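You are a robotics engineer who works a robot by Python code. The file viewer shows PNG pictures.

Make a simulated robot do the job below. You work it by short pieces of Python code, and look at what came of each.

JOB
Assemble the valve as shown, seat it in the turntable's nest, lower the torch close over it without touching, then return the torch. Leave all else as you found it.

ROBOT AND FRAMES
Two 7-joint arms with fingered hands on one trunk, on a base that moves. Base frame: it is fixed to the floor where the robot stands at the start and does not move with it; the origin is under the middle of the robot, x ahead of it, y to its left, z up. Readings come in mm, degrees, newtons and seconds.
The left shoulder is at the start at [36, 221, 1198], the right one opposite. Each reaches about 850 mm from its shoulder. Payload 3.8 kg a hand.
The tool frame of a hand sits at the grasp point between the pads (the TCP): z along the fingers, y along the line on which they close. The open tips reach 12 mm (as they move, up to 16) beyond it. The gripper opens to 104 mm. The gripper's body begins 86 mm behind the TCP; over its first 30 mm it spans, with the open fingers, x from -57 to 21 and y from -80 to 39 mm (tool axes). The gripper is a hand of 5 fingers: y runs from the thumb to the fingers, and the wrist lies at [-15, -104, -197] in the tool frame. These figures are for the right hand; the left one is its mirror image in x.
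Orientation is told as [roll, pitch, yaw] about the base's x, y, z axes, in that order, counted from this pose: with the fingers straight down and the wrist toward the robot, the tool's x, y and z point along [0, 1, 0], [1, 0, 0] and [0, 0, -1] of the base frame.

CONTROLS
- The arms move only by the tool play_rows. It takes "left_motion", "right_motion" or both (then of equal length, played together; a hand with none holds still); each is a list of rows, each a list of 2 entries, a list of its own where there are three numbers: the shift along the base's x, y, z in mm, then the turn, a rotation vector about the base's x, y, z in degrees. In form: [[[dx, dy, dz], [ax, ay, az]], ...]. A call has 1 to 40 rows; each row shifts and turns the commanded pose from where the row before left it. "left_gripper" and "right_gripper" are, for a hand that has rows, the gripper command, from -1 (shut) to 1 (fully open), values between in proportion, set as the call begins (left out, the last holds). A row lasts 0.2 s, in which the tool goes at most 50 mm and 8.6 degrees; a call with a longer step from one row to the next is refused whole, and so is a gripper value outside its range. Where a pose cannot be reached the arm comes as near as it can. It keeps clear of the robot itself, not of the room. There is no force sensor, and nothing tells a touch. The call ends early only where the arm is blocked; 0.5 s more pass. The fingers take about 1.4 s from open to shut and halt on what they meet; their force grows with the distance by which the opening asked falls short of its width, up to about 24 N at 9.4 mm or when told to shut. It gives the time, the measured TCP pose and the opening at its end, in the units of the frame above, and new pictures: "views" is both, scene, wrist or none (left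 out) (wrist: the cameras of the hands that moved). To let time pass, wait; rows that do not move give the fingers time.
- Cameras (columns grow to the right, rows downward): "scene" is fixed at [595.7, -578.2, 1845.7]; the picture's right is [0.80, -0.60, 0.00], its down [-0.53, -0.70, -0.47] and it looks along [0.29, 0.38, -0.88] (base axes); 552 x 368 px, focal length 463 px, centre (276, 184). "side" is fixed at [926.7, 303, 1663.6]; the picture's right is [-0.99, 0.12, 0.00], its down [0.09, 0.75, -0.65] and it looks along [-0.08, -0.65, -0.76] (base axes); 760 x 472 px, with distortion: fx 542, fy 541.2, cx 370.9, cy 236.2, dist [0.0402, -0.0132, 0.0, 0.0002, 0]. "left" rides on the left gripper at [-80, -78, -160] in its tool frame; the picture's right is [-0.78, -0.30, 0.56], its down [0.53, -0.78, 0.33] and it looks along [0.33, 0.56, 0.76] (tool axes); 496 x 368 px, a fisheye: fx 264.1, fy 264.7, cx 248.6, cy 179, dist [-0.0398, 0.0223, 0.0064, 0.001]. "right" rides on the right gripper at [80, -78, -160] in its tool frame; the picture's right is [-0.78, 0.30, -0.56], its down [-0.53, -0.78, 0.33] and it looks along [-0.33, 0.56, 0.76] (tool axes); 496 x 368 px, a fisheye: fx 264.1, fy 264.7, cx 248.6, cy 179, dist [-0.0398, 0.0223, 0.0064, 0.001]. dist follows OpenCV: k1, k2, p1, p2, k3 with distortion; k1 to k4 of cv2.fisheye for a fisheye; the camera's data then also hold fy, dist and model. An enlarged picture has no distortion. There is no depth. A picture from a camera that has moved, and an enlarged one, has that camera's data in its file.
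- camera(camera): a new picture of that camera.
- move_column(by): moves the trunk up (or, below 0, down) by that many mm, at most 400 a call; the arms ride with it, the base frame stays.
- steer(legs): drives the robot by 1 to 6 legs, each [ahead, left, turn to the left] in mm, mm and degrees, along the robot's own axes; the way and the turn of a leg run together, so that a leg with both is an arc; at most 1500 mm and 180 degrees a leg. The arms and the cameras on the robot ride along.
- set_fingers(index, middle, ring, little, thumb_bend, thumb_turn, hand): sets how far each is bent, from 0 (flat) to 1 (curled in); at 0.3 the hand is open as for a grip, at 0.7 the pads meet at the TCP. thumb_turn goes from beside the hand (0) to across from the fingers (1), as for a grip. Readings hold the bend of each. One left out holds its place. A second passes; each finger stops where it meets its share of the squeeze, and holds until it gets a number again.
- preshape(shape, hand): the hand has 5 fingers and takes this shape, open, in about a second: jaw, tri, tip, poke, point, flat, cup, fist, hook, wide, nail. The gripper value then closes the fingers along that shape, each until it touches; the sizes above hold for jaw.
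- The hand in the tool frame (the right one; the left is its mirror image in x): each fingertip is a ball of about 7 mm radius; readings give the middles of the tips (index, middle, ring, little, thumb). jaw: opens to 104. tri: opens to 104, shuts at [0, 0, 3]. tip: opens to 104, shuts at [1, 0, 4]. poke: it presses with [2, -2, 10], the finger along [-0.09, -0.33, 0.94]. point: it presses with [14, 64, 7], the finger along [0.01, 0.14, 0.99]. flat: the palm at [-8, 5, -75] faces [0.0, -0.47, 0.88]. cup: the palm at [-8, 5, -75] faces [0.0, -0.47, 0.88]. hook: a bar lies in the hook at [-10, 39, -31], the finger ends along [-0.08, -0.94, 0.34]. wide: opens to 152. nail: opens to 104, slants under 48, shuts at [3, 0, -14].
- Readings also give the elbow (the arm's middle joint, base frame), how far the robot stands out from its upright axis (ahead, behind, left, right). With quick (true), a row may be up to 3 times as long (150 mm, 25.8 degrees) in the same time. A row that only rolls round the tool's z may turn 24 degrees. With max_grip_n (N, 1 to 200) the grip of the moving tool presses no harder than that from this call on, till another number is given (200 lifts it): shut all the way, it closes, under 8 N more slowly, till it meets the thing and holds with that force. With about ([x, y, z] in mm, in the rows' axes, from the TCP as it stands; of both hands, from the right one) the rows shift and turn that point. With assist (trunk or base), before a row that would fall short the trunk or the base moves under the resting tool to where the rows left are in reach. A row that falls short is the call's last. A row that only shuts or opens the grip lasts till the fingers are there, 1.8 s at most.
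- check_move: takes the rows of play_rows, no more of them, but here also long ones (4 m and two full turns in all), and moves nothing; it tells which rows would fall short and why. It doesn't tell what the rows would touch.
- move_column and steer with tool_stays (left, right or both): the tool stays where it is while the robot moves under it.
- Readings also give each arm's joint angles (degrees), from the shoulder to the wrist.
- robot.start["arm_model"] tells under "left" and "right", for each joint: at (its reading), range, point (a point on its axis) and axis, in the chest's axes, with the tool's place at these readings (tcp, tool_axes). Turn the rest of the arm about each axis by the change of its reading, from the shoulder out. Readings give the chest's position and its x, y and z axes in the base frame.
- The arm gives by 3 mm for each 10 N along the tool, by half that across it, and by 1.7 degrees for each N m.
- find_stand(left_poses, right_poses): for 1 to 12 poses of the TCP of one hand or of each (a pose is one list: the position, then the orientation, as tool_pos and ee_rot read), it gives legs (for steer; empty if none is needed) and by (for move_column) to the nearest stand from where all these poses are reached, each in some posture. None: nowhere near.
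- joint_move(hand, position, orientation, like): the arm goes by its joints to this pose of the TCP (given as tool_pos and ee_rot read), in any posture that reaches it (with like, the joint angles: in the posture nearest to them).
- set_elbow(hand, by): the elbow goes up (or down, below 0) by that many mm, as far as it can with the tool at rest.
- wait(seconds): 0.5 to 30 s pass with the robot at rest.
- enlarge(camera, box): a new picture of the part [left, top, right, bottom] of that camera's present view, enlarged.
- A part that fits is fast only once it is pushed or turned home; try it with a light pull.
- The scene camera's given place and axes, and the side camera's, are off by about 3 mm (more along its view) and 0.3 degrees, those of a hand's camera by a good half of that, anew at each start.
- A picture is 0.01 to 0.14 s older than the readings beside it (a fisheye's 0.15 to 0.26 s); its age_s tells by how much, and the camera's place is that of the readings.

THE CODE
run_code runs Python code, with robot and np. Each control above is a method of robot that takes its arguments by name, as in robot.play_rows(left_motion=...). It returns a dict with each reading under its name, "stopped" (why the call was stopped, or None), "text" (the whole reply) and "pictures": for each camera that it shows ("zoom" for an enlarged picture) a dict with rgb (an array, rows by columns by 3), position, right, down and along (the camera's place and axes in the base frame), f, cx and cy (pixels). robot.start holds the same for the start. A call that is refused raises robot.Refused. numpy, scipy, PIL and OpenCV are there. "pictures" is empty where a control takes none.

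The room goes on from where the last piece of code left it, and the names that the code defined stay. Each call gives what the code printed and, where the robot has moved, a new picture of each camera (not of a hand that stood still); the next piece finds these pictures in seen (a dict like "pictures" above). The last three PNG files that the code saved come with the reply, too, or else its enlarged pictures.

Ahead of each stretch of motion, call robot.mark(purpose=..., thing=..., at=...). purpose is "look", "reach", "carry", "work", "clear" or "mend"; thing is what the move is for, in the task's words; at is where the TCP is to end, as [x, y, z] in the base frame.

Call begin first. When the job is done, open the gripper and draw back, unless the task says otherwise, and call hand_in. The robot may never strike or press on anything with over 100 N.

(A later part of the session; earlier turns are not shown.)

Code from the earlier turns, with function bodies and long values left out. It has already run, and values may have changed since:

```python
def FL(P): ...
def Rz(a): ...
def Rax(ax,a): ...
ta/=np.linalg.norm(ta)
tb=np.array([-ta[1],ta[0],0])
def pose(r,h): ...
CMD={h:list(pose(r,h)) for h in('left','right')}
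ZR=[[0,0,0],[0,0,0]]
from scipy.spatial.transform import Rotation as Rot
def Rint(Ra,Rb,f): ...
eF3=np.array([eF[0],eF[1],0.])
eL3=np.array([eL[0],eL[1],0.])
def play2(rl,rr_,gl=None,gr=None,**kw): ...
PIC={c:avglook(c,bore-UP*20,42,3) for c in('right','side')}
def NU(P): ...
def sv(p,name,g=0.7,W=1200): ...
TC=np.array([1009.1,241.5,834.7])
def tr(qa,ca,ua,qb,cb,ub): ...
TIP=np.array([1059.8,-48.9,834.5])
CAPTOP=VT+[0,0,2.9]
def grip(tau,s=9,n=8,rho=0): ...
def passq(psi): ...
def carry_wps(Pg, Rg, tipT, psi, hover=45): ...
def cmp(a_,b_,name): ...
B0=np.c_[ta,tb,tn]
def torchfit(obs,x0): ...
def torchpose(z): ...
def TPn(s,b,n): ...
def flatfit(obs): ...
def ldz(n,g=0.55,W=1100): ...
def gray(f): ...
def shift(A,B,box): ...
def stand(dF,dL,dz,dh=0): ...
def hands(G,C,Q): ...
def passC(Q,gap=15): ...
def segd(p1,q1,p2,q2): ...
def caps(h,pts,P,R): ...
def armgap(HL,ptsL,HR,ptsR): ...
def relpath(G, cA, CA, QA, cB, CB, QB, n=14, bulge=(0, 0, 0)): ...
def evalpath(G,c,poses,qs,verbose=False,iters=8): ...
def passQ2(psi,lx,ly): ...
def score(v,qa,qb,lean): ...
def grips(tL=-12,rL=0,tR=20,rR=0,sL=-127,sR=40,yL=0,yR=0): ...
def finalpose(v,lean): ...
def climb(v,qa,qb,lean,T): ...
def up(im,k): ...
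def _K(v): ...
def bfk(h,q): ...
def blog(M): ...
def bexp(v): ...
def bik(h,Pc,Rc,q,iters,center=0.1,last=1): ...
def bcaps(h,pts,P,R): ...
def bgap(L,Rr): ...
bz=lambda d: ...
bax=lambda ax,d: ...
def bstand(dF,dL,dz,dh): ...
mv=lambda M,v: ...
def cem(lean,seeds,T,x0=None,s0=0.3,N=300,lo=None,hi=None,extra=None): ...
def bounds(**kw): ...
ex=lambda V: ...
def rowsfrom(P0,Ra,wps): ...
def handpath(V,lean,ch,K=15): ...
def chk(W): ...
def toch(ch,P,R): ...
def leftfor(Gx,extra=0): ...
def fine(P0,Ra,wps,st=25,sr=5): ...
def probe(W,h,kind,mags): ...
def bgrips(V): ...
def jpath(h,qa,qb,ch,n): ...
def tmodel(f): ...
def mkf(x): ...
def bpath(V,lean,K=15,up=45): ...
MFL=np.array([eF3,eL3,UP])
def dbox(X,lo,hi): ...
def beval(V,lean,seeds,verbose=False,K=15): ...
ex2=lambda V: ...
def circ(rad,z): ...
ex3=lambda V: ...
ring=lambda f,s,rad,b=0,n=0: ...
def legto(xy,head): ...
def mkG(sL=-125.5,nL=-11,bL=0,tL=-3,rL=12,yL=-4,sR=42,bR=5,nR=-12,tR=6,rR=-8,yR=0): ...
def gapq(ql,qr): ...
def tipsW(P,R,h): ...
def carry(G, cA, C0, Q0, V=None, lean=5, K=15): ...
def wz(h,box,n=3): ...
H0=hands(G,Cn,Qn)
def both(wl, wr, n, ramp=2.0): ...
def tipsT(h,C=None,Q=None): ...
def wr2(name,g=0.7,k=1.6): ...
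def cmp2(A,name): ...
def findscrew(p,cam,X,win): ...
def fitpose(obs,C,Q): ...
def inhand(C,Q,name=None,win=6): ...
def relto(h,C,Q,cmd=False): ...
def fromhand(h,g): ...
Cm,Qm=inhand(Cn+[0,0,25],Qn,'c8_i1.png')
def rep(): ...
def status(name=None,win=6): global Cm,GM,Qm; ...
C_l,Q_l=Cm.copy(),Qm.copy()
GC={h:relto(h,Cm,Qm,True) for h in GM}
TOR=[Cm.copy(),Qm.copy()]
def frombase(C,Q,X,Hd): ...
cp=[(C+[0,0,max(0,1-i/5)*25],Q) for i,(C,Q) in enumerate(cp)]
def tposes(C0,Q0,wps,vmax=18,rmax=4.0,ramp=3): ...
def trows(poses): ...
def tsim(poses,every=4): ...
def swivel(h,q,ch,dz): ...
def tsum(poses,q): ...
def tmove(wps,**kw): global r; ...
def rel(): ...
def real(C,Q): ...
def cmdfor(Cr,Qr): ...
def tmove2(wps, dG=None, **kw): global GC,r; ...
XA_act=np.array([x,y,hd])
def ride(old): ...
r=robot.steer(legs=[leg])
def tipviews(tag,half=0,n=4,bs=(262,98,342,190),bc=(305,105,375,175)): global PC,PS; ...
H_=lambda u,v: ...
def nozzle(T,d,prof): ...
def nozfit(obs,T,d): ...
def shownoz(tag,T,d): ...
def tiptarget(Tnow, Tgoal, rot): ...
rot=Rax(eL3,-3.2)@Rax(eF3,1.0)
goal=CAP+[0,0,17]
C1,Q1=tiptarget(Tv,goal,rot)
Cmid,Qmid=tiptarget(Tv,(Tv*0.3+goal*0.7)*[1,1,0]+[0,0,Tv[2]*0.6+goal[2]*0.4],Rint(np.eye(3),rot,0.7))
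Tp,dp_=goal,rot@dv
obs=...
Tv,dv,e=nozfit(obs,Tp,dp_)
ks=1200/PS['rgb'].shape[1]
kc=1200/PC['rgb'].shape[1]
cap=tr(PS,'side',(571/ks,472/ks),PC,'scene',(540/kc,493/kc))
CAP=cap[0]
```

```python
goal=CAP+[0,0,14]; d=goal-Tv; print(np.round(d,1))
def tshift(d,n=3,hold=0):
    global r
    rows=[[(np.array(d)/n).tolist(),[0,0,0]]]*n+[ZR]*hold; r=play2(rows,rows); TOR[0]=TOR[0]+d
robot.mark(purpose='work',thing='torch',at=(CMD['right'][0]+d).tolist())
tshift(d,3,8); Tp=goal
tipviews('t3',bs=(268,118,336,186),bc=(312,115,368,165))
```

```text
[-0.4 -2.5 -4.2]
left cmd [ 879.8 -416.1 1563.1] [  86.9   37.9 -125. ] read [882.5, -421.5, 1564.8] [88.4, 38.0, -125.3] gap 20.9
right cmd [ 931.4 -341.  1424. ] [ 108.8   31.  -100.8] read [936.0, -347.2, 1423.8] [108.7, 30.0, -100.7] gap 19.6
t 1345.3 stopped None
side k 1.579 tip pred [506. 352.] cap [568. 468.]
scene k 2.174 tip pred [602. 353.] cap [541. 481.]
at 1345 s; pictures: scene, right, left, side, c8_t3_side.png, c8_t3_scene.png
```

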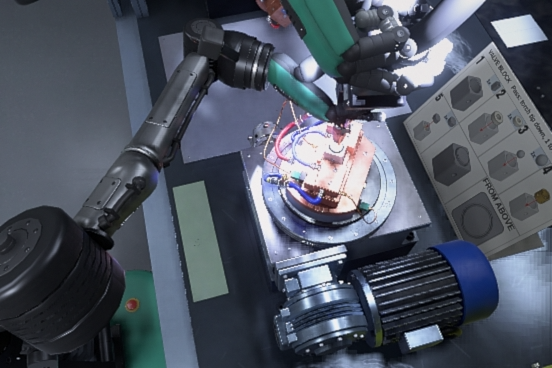

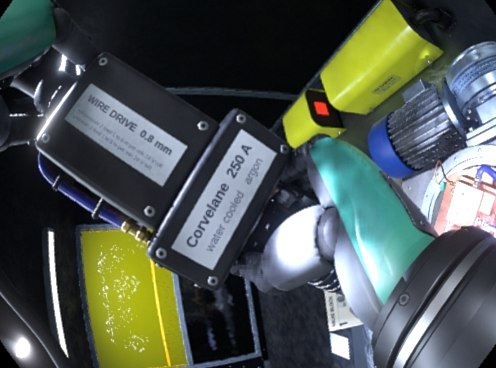

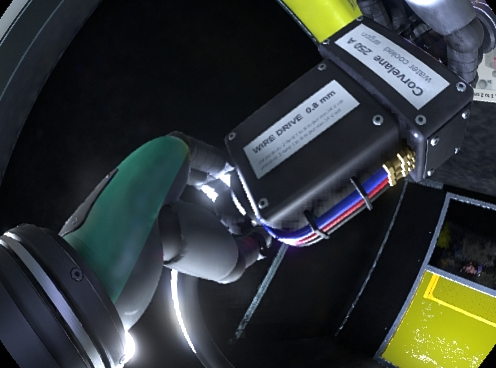

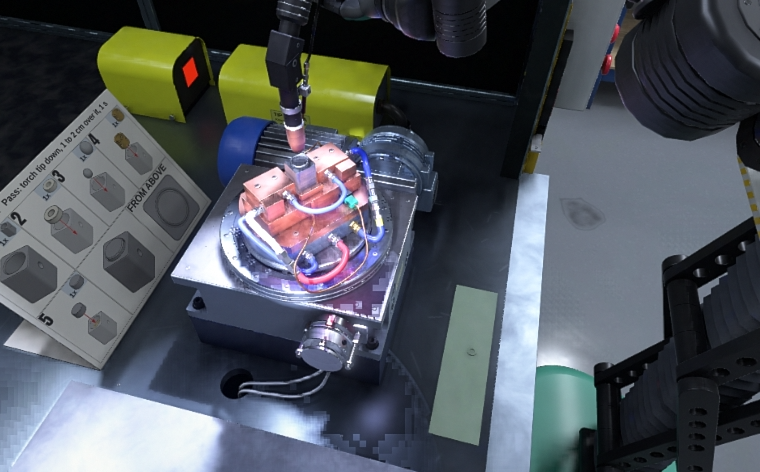

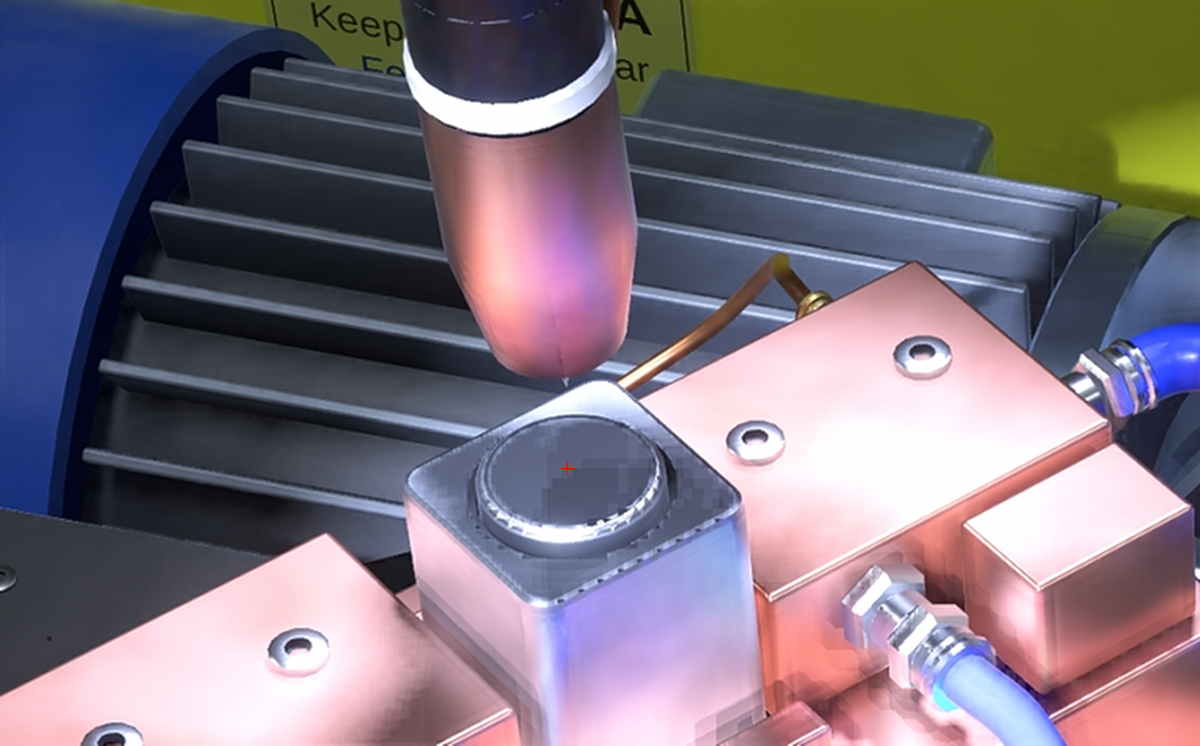

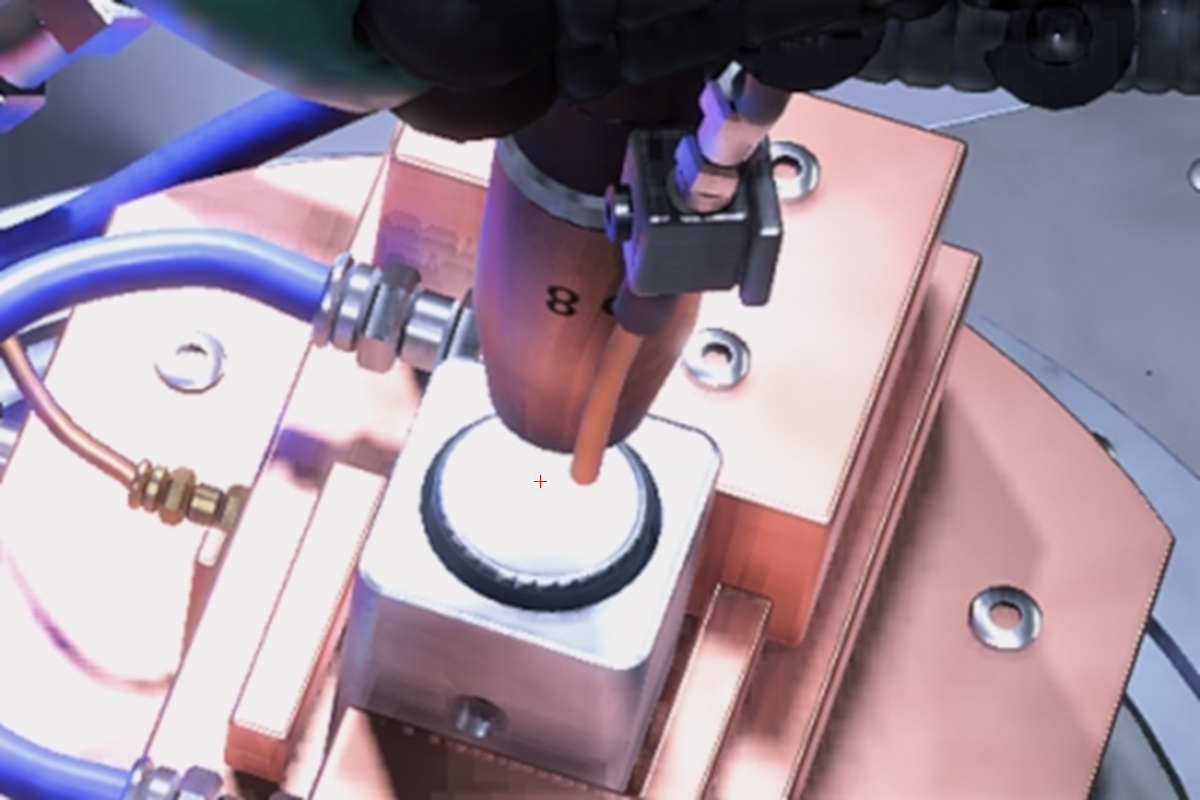

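```python
obs=[(PS,'side',(566,388),'tip'),(PS,'side',(429,165),'sil'),(PS,'side',(626,153),'sil'),(PS,'side',(441,230),'sil'),(PS,'side',(636,213),'sil'),(PS,'side',(551,378),0),(PS,'side',(502,138),2),
     (PC,'scene',(474,293),'sil'),(PC,'scene',(485,208),'sil'),(PC,'scene',(701,293),'sil'),(PC,'scene',(563,452),0),(PC,'scene',(577,227),2)]
Tv,dv,e=nozfit(obs,Tp,dv)
print('tip',np.round(Tv,1),'FL rel cap',np.round(FL(Tv-CAP),1),'dir',np.round(MFL@dv,3),'lean',round(np.degrees(np.arccos(-dv[2])),1),e); shownoz('n3',Tv,dv)
```

```text
tip [ 952.2 -286.8 1167.1] FL rel cap [-0.3 -1.1 13.4] dir [-0.02 -0.04 -1.  ] lean 2.3 [ 0.3 -0.   0.1  0.2  0.3  0.2  0.4 -0.5  0.  -0.2  0.3  0.2  0.2 -0.3  0.  -0.1]
at 1345 s; pictures: c8_n3.png
```

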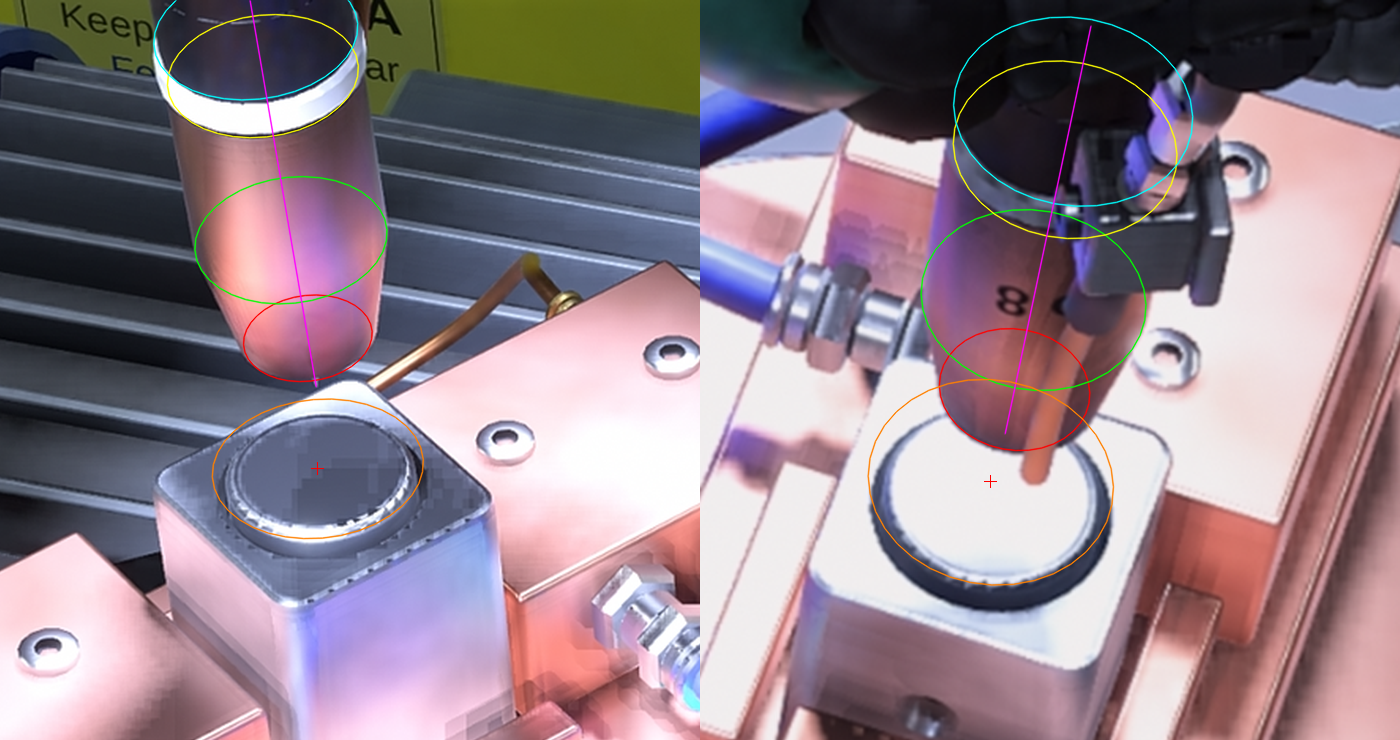

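```python
d=np.array([0.4,0.7,-2.5]); robot.mark(purpose='work',thing='torch',at=(CMD['right'][0]+d).tolist())
tshift(d,2,8); Tp=Tv+d
tipviews('t4',bs=(268,118,336,186),bc=(312,115,368,165))
```

```text
left cmd [ 880.2 -415.4 1560.6] [  86.9   37.9 -125. ] read [882.6, -420.9, 1561.9] [88.3, 38.1, -125.4] gap 21.0
right cmd [ 931.8 -340.3 1421.5] [ 108.8   31.  -100.8] read [935.8, -345.2, 1420.8] [108.7, 30.1, -100.7] gap 19.8
t 1347.4 stopped None
side k 1.579 tip pred [506. 352.] cap [568. 468.]
scene k 2.174 tip pred [602. 353.] cap [541. 481.]
at 1347 s; pictures: scene, side, c8_t4_side.png, c8_t4_scene.png
```

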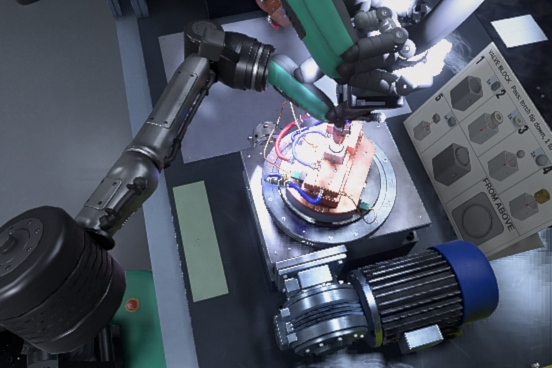

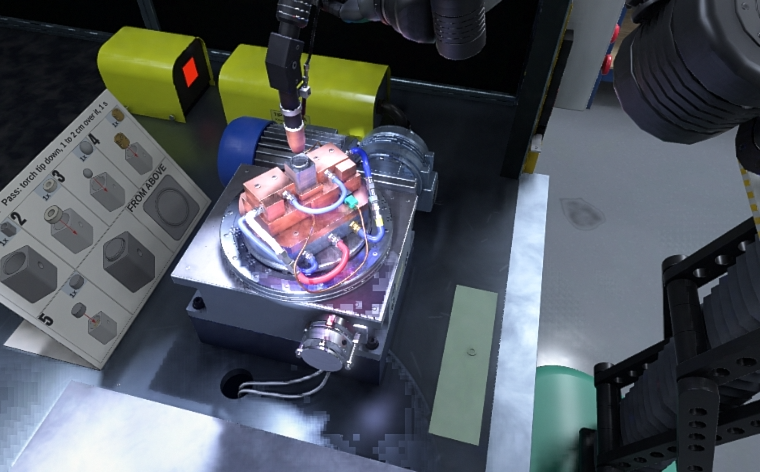

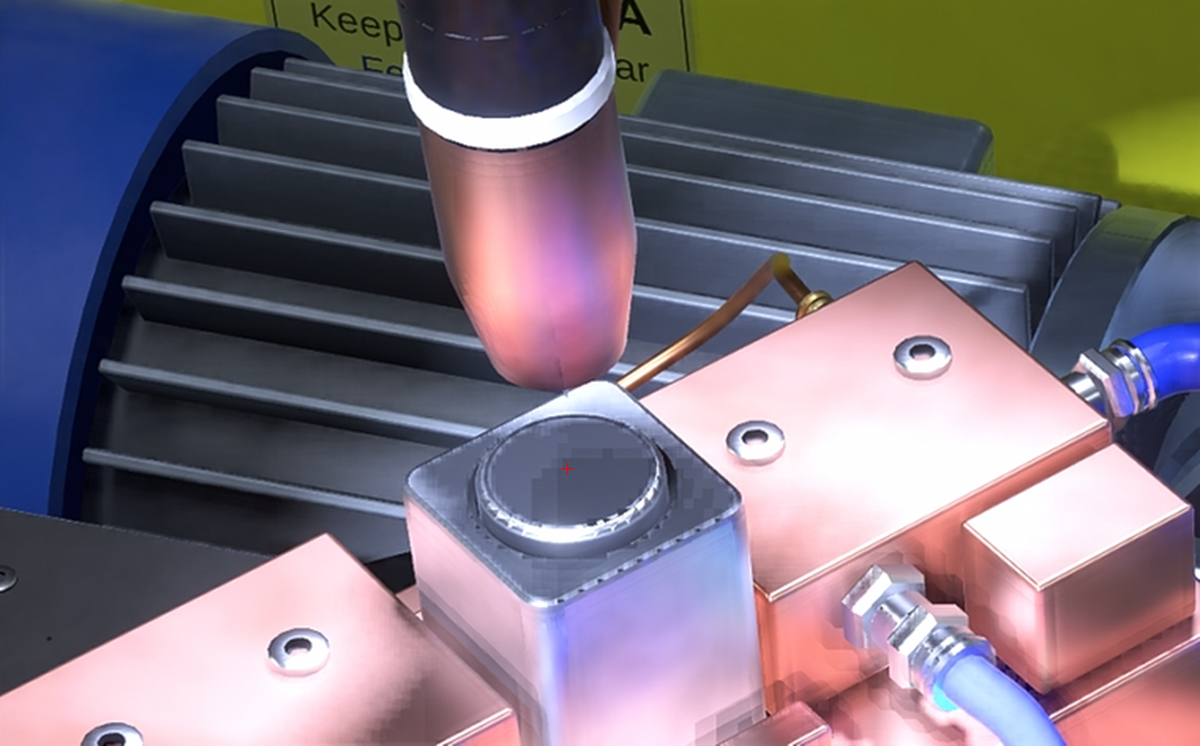

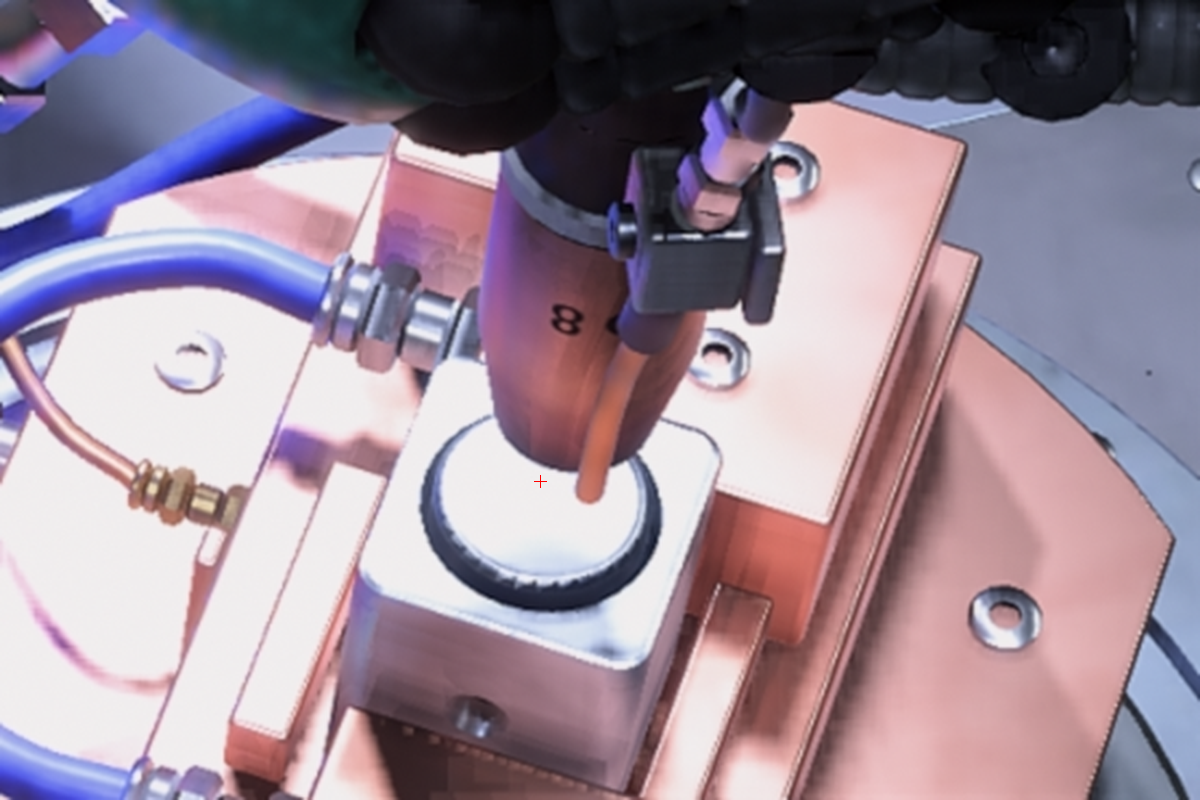

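```python
Cb,Qb=frombase(*cp[-1],XA_act[:2],XA_act[2]); print(np.round(FL(Cb-TOR[0]),1))
robot.mark(purpose='carry',thing='torch',at=H0['right'][0].tolist())
ok=tmove2([(TOR[0]+[0,0,18],TOR[1]),(Cb,Qb)],vmax=9,rmax=1.5,ramp=2)
if ok:
    old=np.array(r['robot x, y, heading']); leg=legto(XA_act[:2],XA_act[2]); print(leg)
    status()
    if (Cm+Qm@(TIP-TC))[2]>1200:
        r=robot.steer(legs=[leg]); ride(old); rep(); print({h:np.round(pose(r,h)[0]-CMD[h][0],1) for h in GC}); status(); wr2('c8_w9.png')
```

```text
[-6.7 -3.  46.2]
rows 8
left cmd [ 879.  -416.2 1607.8] [  83.3   36.2 -127.2] read [882.3, -421.9, 1608.6] [84.6, 36.2, -127.6] gap 20.9
right cmd [ 922.4 -340.4 1466.4] [ 104.9   30.6 -102.8] read [926.6, -346.2, 1465.0] [104.8, 29.6, -102.9] gap 19.5
t 1349.5 stopped None
[113.3, -2.5, -62.0, 39.7, 83.8, -59.2, -116.8] [112.8, 2.7, -108.5, 70.8, -145.6, 91.8, 40.0]
[34.08319730613803, 345.91816284314814, 22.0]
fit n 11 res [0.8 0.2 0.5 0.6 0.8 0.3 0.3 0.4 0.2 0.6 0.6]
left in torch [-131.4   -7.7  -21.8] moved [-5.5 -6.  -7.9] turned [-12.    1.2  -1.8] tips [[-123.2, 13.7, -24.1], [-140.1, 4.5, -21.9], [-129.0, -17.1, -22.2]]
right in torch [ 36.8  -4.3 -21.3] moved [ -4.4 -10.8  -7.9] turned [-12.3  -0.   -0.8] tips [[30.3, 5.8, -25.9], [47.4, -0.5, -26.9], [36.5, -20.8, -16.1]]
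C [ 964.    7. 1495.] tip [ 966.6   80.9 1209.4] nozzle [-0.07 -0.08 -0.99] g [ 0.84  0.54 -0.05] armgap (35, (4, 4)) elbows [ 593.  229. 1515.] [ 611. -164. 1492.]
stopped None; clock 1352.8; robot x, y, heading [410.0, 253.2, 0.6]; left_tool_pos [1064.3, 151.0, 1608.4]; left_ee_rot [84.5, 36.1, -105.7]; left_joint angles [113.4, -2.9, -62.0, 39.2, 83.9, -59.2, -116.8]; left_finger_gap 19.4; right_tool_pos [1075.0, 242.4, 1466.7]; right_ee_rot [104.9, 29.8, -81.0]; right_joint angles [112.8, 2.3, -108.3, 70.3, -145.4, 92.1, 40.1]; right_finger_gap 19.6; chest position [384.9, 256.9, 1386.7]; chest axes [[0.9999, 0.0115, -0.0032], [-0.0115, 0.9999, -0.0007], [0.0032, 0.0007, 1.0]]; trunk travel left (down, up) [-457.0, -1.0]; 
{'left': array([ 6.2, -0.5,  0.6]), 'right': array([4.8, 4.4, 0.3])}
fit n 11 res [0.3 2.4 1.5 0.6 1.4 0.8 1.2 0.9 0.2 0.8 0.8]
left in torch [-132.3  -12.4  -20.2] moved [ -6.4 -10.7  -6.3] turned [-14.   2.  -0.] tips [[-122.5, 9.4, -24.2], [-140.7, -3.9, -19.3], [-129.6, -19.8, -20.5]]
right in torch [ 36.6  -8.5 -19.6] moved [ -4.6 -15.   -6.2] turned [-14.3   0.9   0.7] tips [[29.8, 1.2, -24.4], [46.8, -5.6, -24.5], [36.5, -25.4, -13.4]]
C [ 893.  597. 1494.] tip [ 858.3  673.2 1211.1] nozzle [-0.08 -0.08 -0.99] g [ 0.83  0.56 -0.09] armgap (33, (4, 4)) elbows [ 464.  661. 1515.] [ 627.  309. 1490.]
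at 1354 s; pictures: scene, right, left, side, c8_w9.png
```

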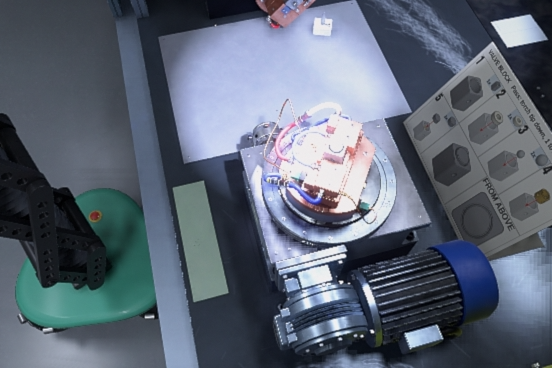

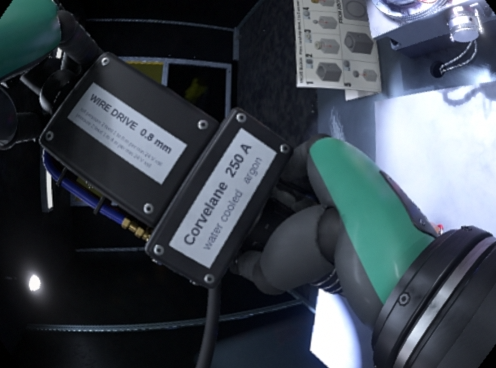

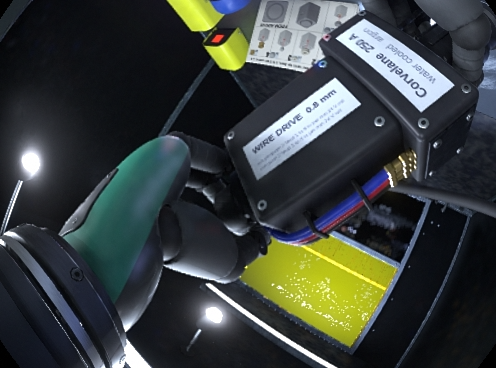

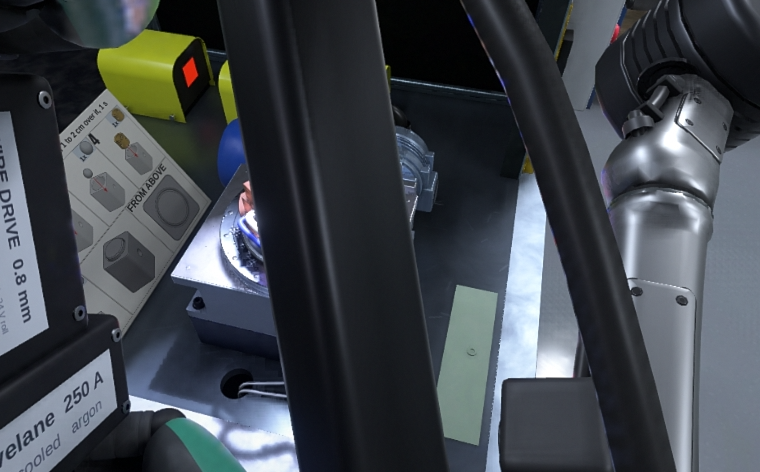

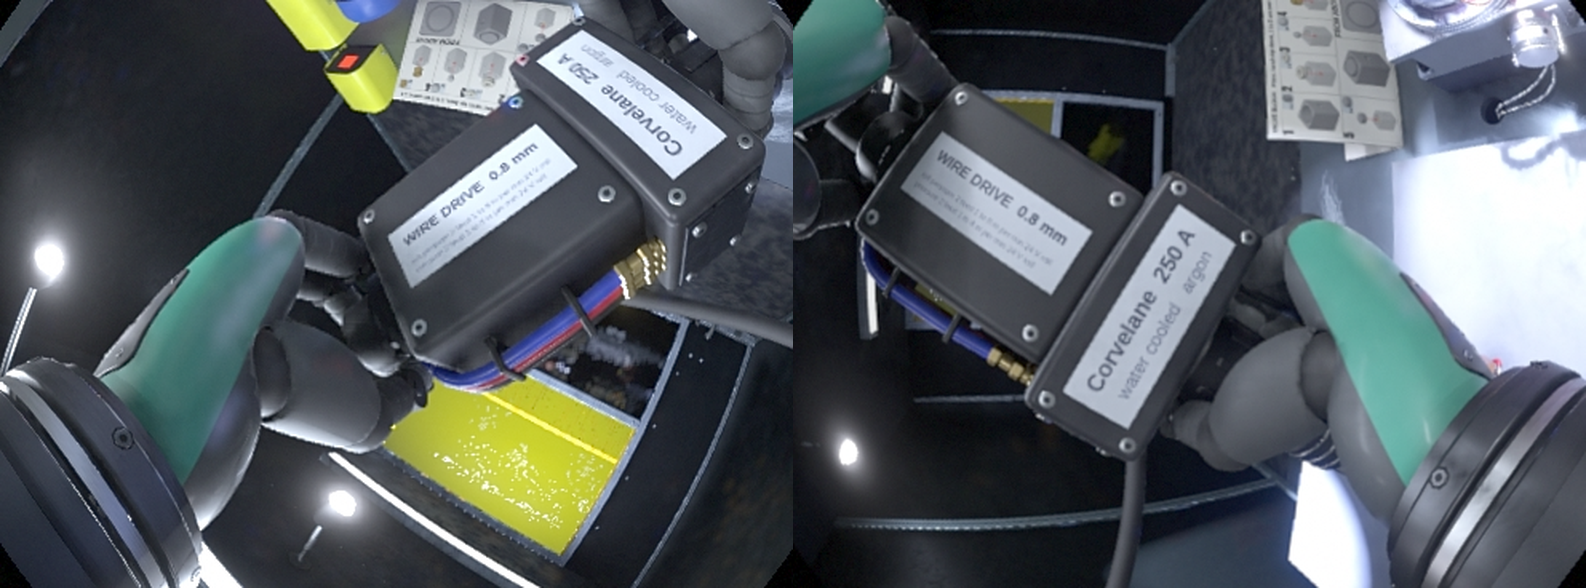

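```python
cpb=[frombase(C,Q,XA_act[:2],XA_act[2]) for C,Q in cp]
wps=cpb[13:6:-1]; print(tsum(tposes(TOR[0],TOR[1],cpb[13::-1]+[(C_l+[0,0,20],Q_l)]),{h:np.array(r[h+'_joint angles']) for h in GC}))
robot.mark(purpose='carry',thing='torch',at=H0['right'][0].tolist())
tmove2(wps); status(); wr2('c8_w10.png')
```

```text
err 0.0 mL 21 mR 19 gap 70 door 62 end [ 57  33 -83  78  19 -41  68] [  80   16 -112   60 -111   43 -115]
rows 24
left cmd [1072.7  398.7 1361.9] [ 29.3  19.7 -65.1] read [1081.6, 398.9, 1363.7] [31.1, 19.8, -65.1] gap 18.8
right cmd [ 938.2  354.9 1274.6] [ 45.2  33.9 -47.6] read [942.7, 356.6, 1277.4] [46.4, 33.4, -46.4] gap 18.6
t 1358.9 stopped None
[101.7, 15.2, -75.6, 45.7, 77.1, -79.2, -50.5] [104.7, 21.5, -97.9, 96.4, -108.1, 63.3, -23.0]
fit n 11 res [0.6 1.  1.2 0.9 2.2 1.5 1.1 0.8 0.8 0.4 0.8]
left in torch [-134.1  -10.6  -21.9] moved [-8.2 -9.  -8.1] turned [-15.5   1.7  -0.5] tips [[-124.1, 11.0, -26.4], [-143.2, -3.2, -21.8], [-132.4, -18.8, -22.3]]
right in torch [ 34.7  -7.5 -20. ] moved [ -6.4 -14.   -6.5] turned [-15.6   0.7   0.4] tips [[28.8, 0.3, -25.6], [43.8, -5.0, -24.2], [34.8, -24.1, -13.4]]
C [ 766.  686. 1310.] tip [ 640.9  478.8 1140.7] nozzle [-0.11 -0.81 -0.57] g [ 0.52  0.26 -0.81] armgap (32, (4, 4)) elbows [ 450.  753. 1452.] [ 663.  222. 1455.]
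at 1360 s; pictures: scene, right, left, side, c8_w10.png
```

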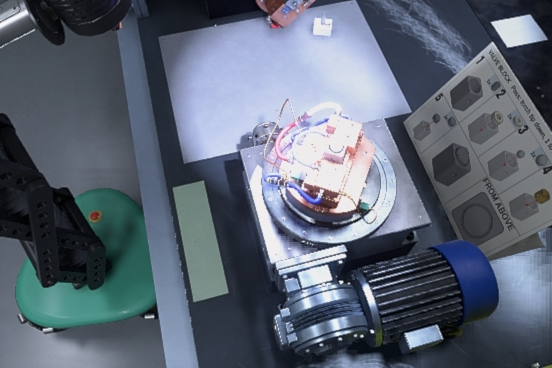

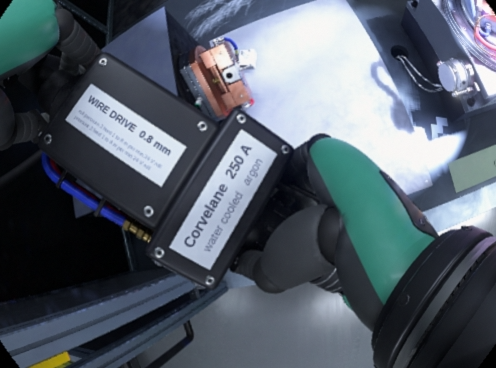

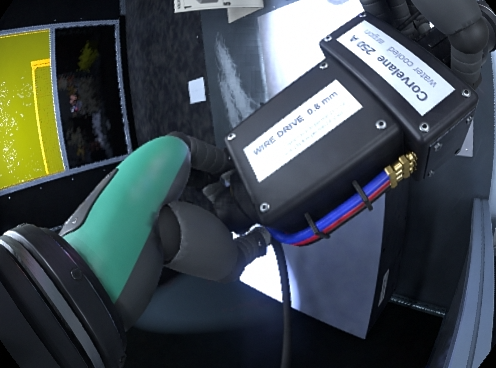

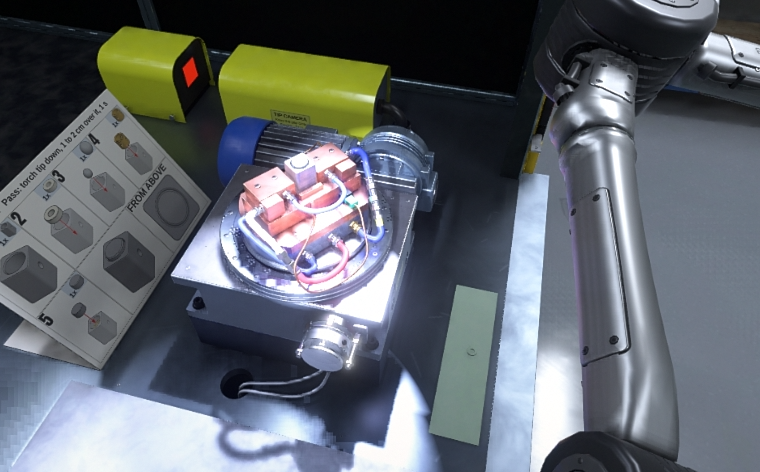

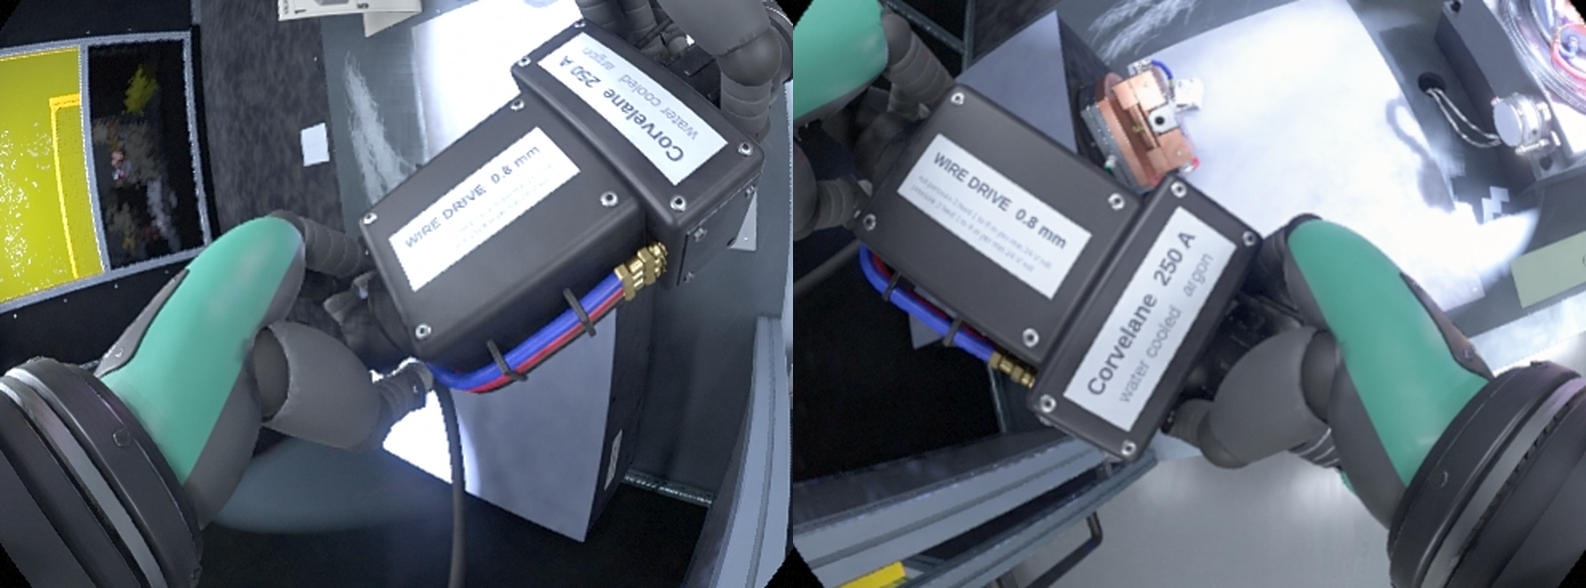

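```python
print(np.round(Rot.from_matrix(Q_l).as_rotvec(degrees=True),1))
Qt=Rz(-4.0)@Q_l; Ct=np.array([TC[0],TC[1],C_l[2]+12])-12*tb+(-4)*ta
wps=[(C+[0,0,6],Q) for C,Q in cpb[6:0:-1]]+[(Ct,Qt)]
tsim(tposes(TOR[0],TOR[1],wps),4)
```

```text
[ 0.4 -0.7  4.5]
0 tip [ 639  503 1119]  l e0 m34 [101  15 -75  46  78 -81 -49] r e0 m45 [ 104   22  -98   97 -107   64  -24] (34, (4, 4)) door 86 obst 297
4 tip [ 656  465 1102]  l e0 m32 [ 99  15 -78  45  76 -83 -39] r e0 m49 [ 99  26 -97  94 -97  59 -43] (34, (4, 4)) door 86 obst 269
8 tip [ 705  422 1053]  l e0 m31 [ 93  17 -81  49  74 -84 -22] r e0 m51 [ 91  28 -96  87 -87  57 -71] (34, (4, 4)) door 79 obst 207
12 tip [785 391 995]  l e0 m34 [ 87  21 -84  59  69 -81   0] r e0 m50 [ 84  27 -96  77 -82  57 -98] (34, (4, 4)) door 67 obst 130
16 tip [880 374 960]  l e0 m43 [ 80  28 -86  72  61 -72  22] r e0 m47 [  80   24  -98   66  -85   55 -117] (34, (4, 4)) door 65 obst 79
20 tip [943 359 961]  l e0 m56 [ 71  33 -86  79  48 -55  39] r e0 m42 [  80   21 -105   65  -97   49 -116] (34, (4, 4)) door 80 obst 64
24 tip [985 353 973]  l e0 m57 [ 59  34 -85  78  26 -39  59] r e0 m34 [  80   18 -113   64 -113   45 -107] (34, (4, 4)) door 103 obst 60
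26 tip [991 353 976]  l e0 m56 [ 57  33 -84  77  21 -36  63] r e0 m33 [  80   17 -114   64 -116   44 -105] (34, (4, 4)) door 108 obst 62
at 1360 s; pictures: none, as the robot has not moved
```

```python
tmove2(wps); status('c8_i2.png'); wr2('c8_w11.png')
print('offset from first place (s,b,n)',np.round(B0.T@(Cm-TC),1),'turn about s,b,n',np.round(B0.T@Rot.from_matrix(Qm).as_rotvec(degrees=True),1))
```

```text
rows 27
left cmd [1011.4  370.3  964. ] [ -2.1 -12.1 -10. ] read [1017.6, 371.3, 969.3] [0.3, -12.2, -9.7] gap 16.2
right cmd [996.1 204.7 964.9] [ 5.7  8.5 -5.4] read [1000.5, 203.0, 965.4] [6.0, 8.4, -4.6] gap 17.2
t 1365.6 stopped None
[58.5, 32.8, -85.0, 76.6, 20.7, -38.6, 64.0] [79.4, 17.3, -112.3, 63.4, -116.4, 44.2, -107.3]
fit n 11 res [1.4 0.5 0.8 1.6 2.1 0.9 1.4 1.1 0.3 1.  0.8]
left in torch [-132.9  -10.9  -23.1] moved [-6.9 -9.3 -9.2] turned [-17.   -0.3  -0.5] tips [[-122.6, 10.3, -28.5], [-142.4, -4.6, -24.6], [-130.9, -20.3, -24.1]]
right in torch [ 36.2  -7.2 -19.5] moved [ -4.9 -13.7  -6.1] turned [-17.   -2.3  -0.1] tips [[29.8, 0.9, -24.8], [46.7, -4.0, -25.5], [36.4, -24.4, -13.2]]
C [844. 597. 988.] tip [1003.2  349.  1001.6] nozzle [ 0.77 -0.62  0.14] g [ 0.05 -0.3  -0.95] armgap (29, (4, 4)) elbows [ 364.  808. 1253.] [ 663.  240. 1323.]
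offset from first place (s,b,n) [  4.2  -2.9 153.3] turn about s,b,n [17.4  3.1  1.3]
at 1366 s; pictures: scene, right, left, side, c8_i2.png, c8_w11.png
```

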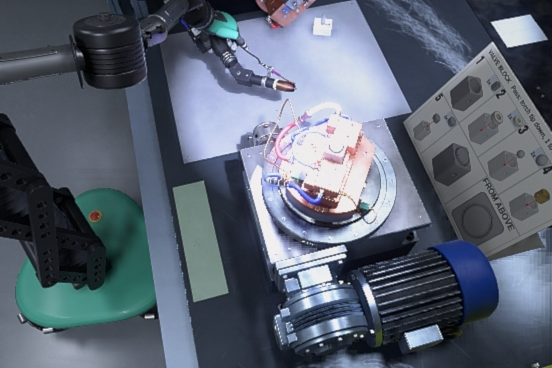

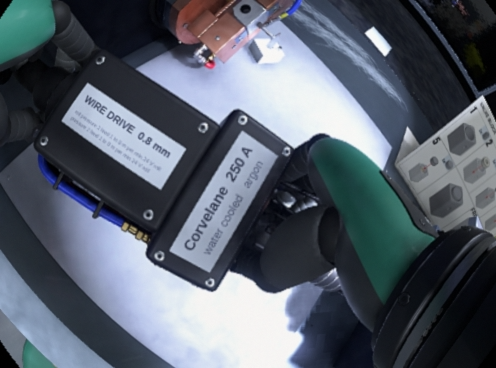

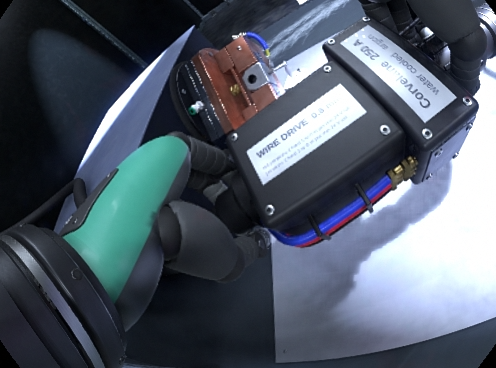

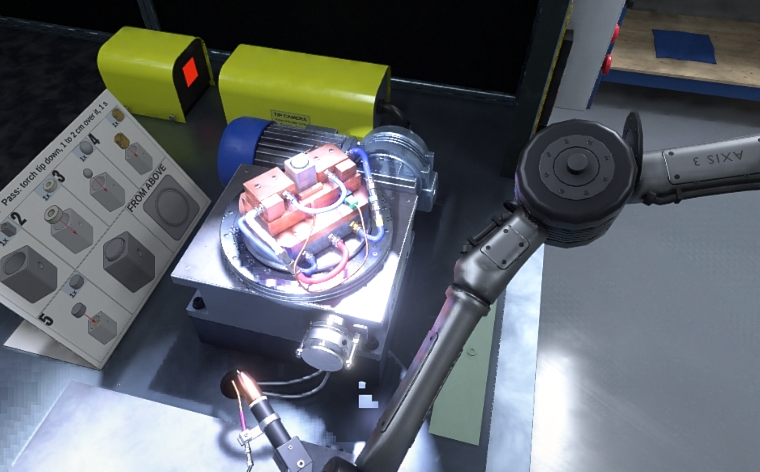

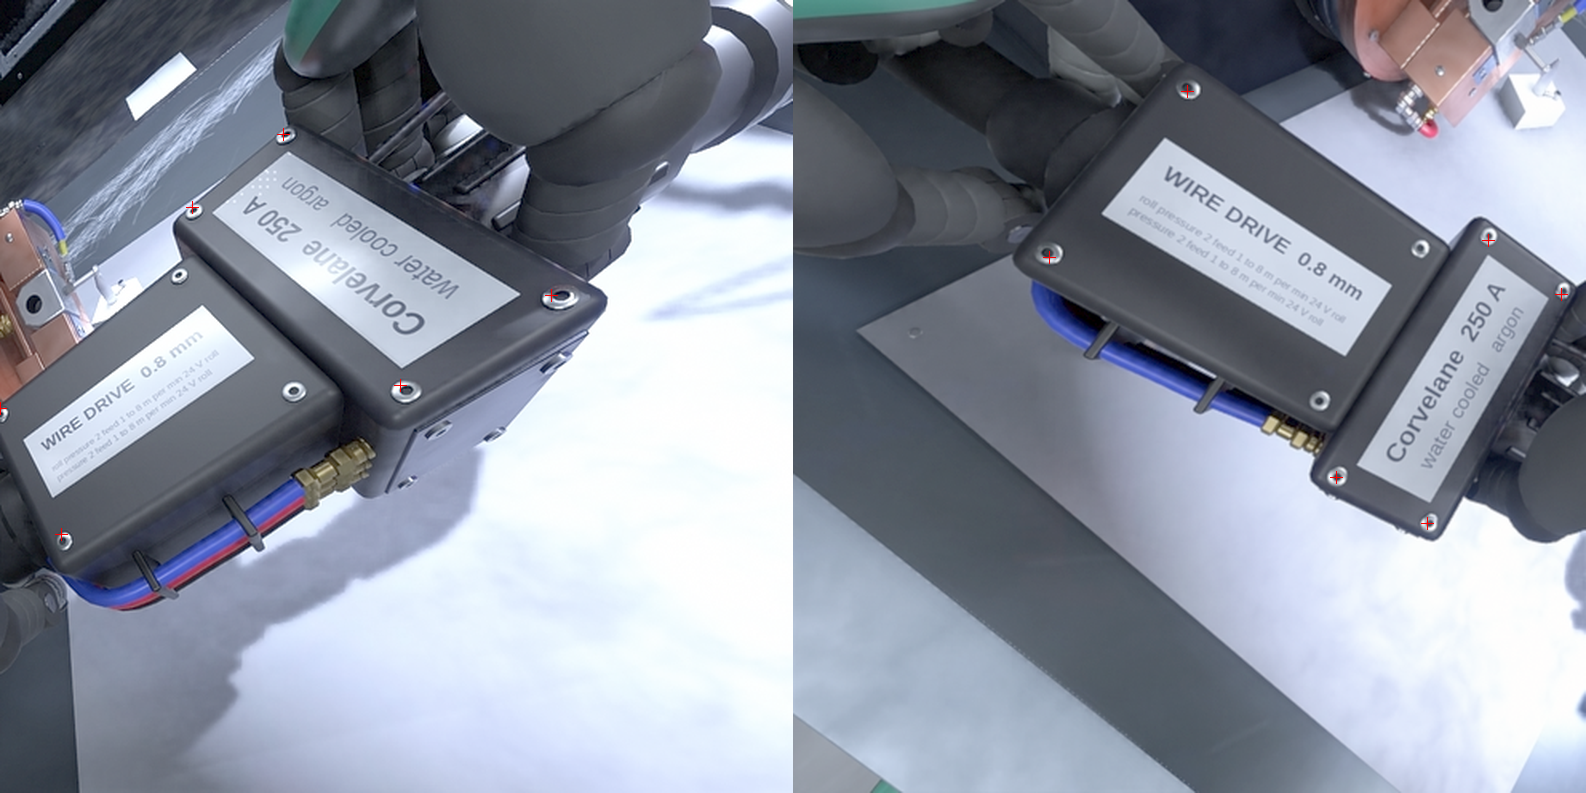

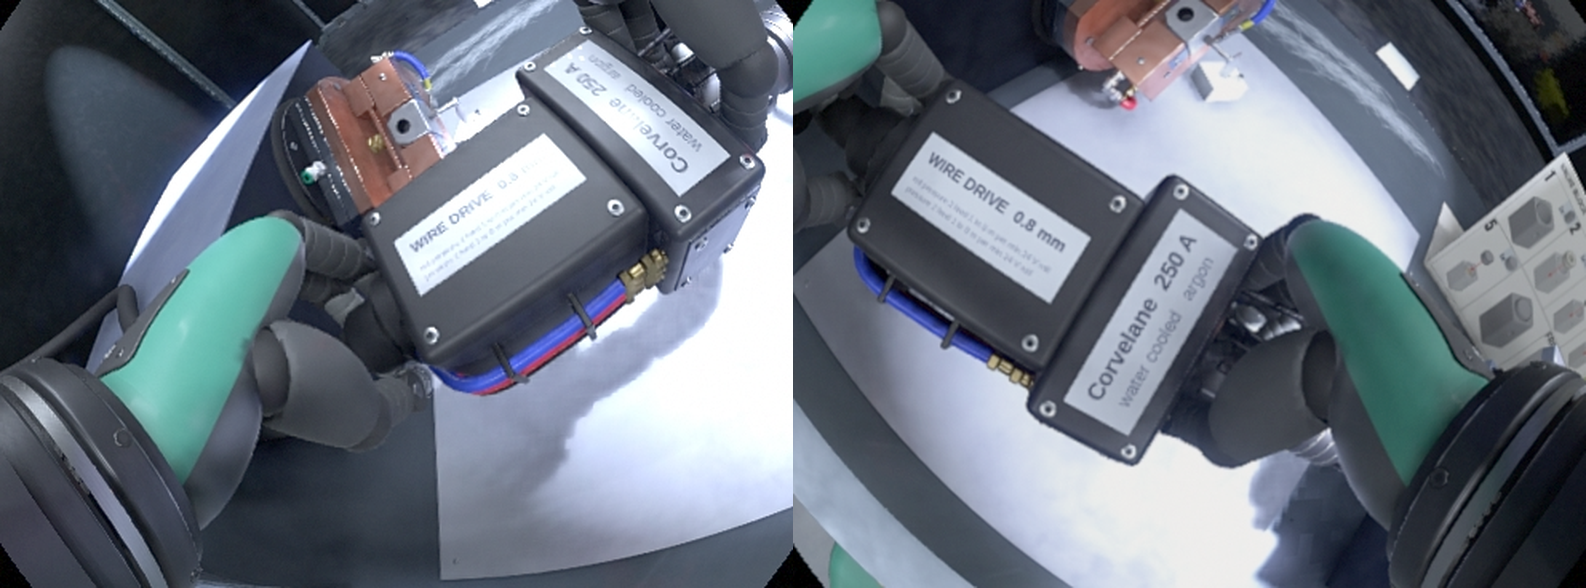

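```python
pz=wz('left',[0,110,170,290],3); PIC['loop']=pz; sv(pz,'c8_z3.png',0.45,1000)
pz2=wz('right',[0,0,190,190],3); sv(pz2,'c8_z4.png',0.45,900)
pz3=wz('scene',[110,0,300,80],3); sv(pz3,'c8_z5.png',0.45,1200)
```

```text
at 1366 s; pictures: c8_z3.png, c8_z4.png, c8_z5.png
```

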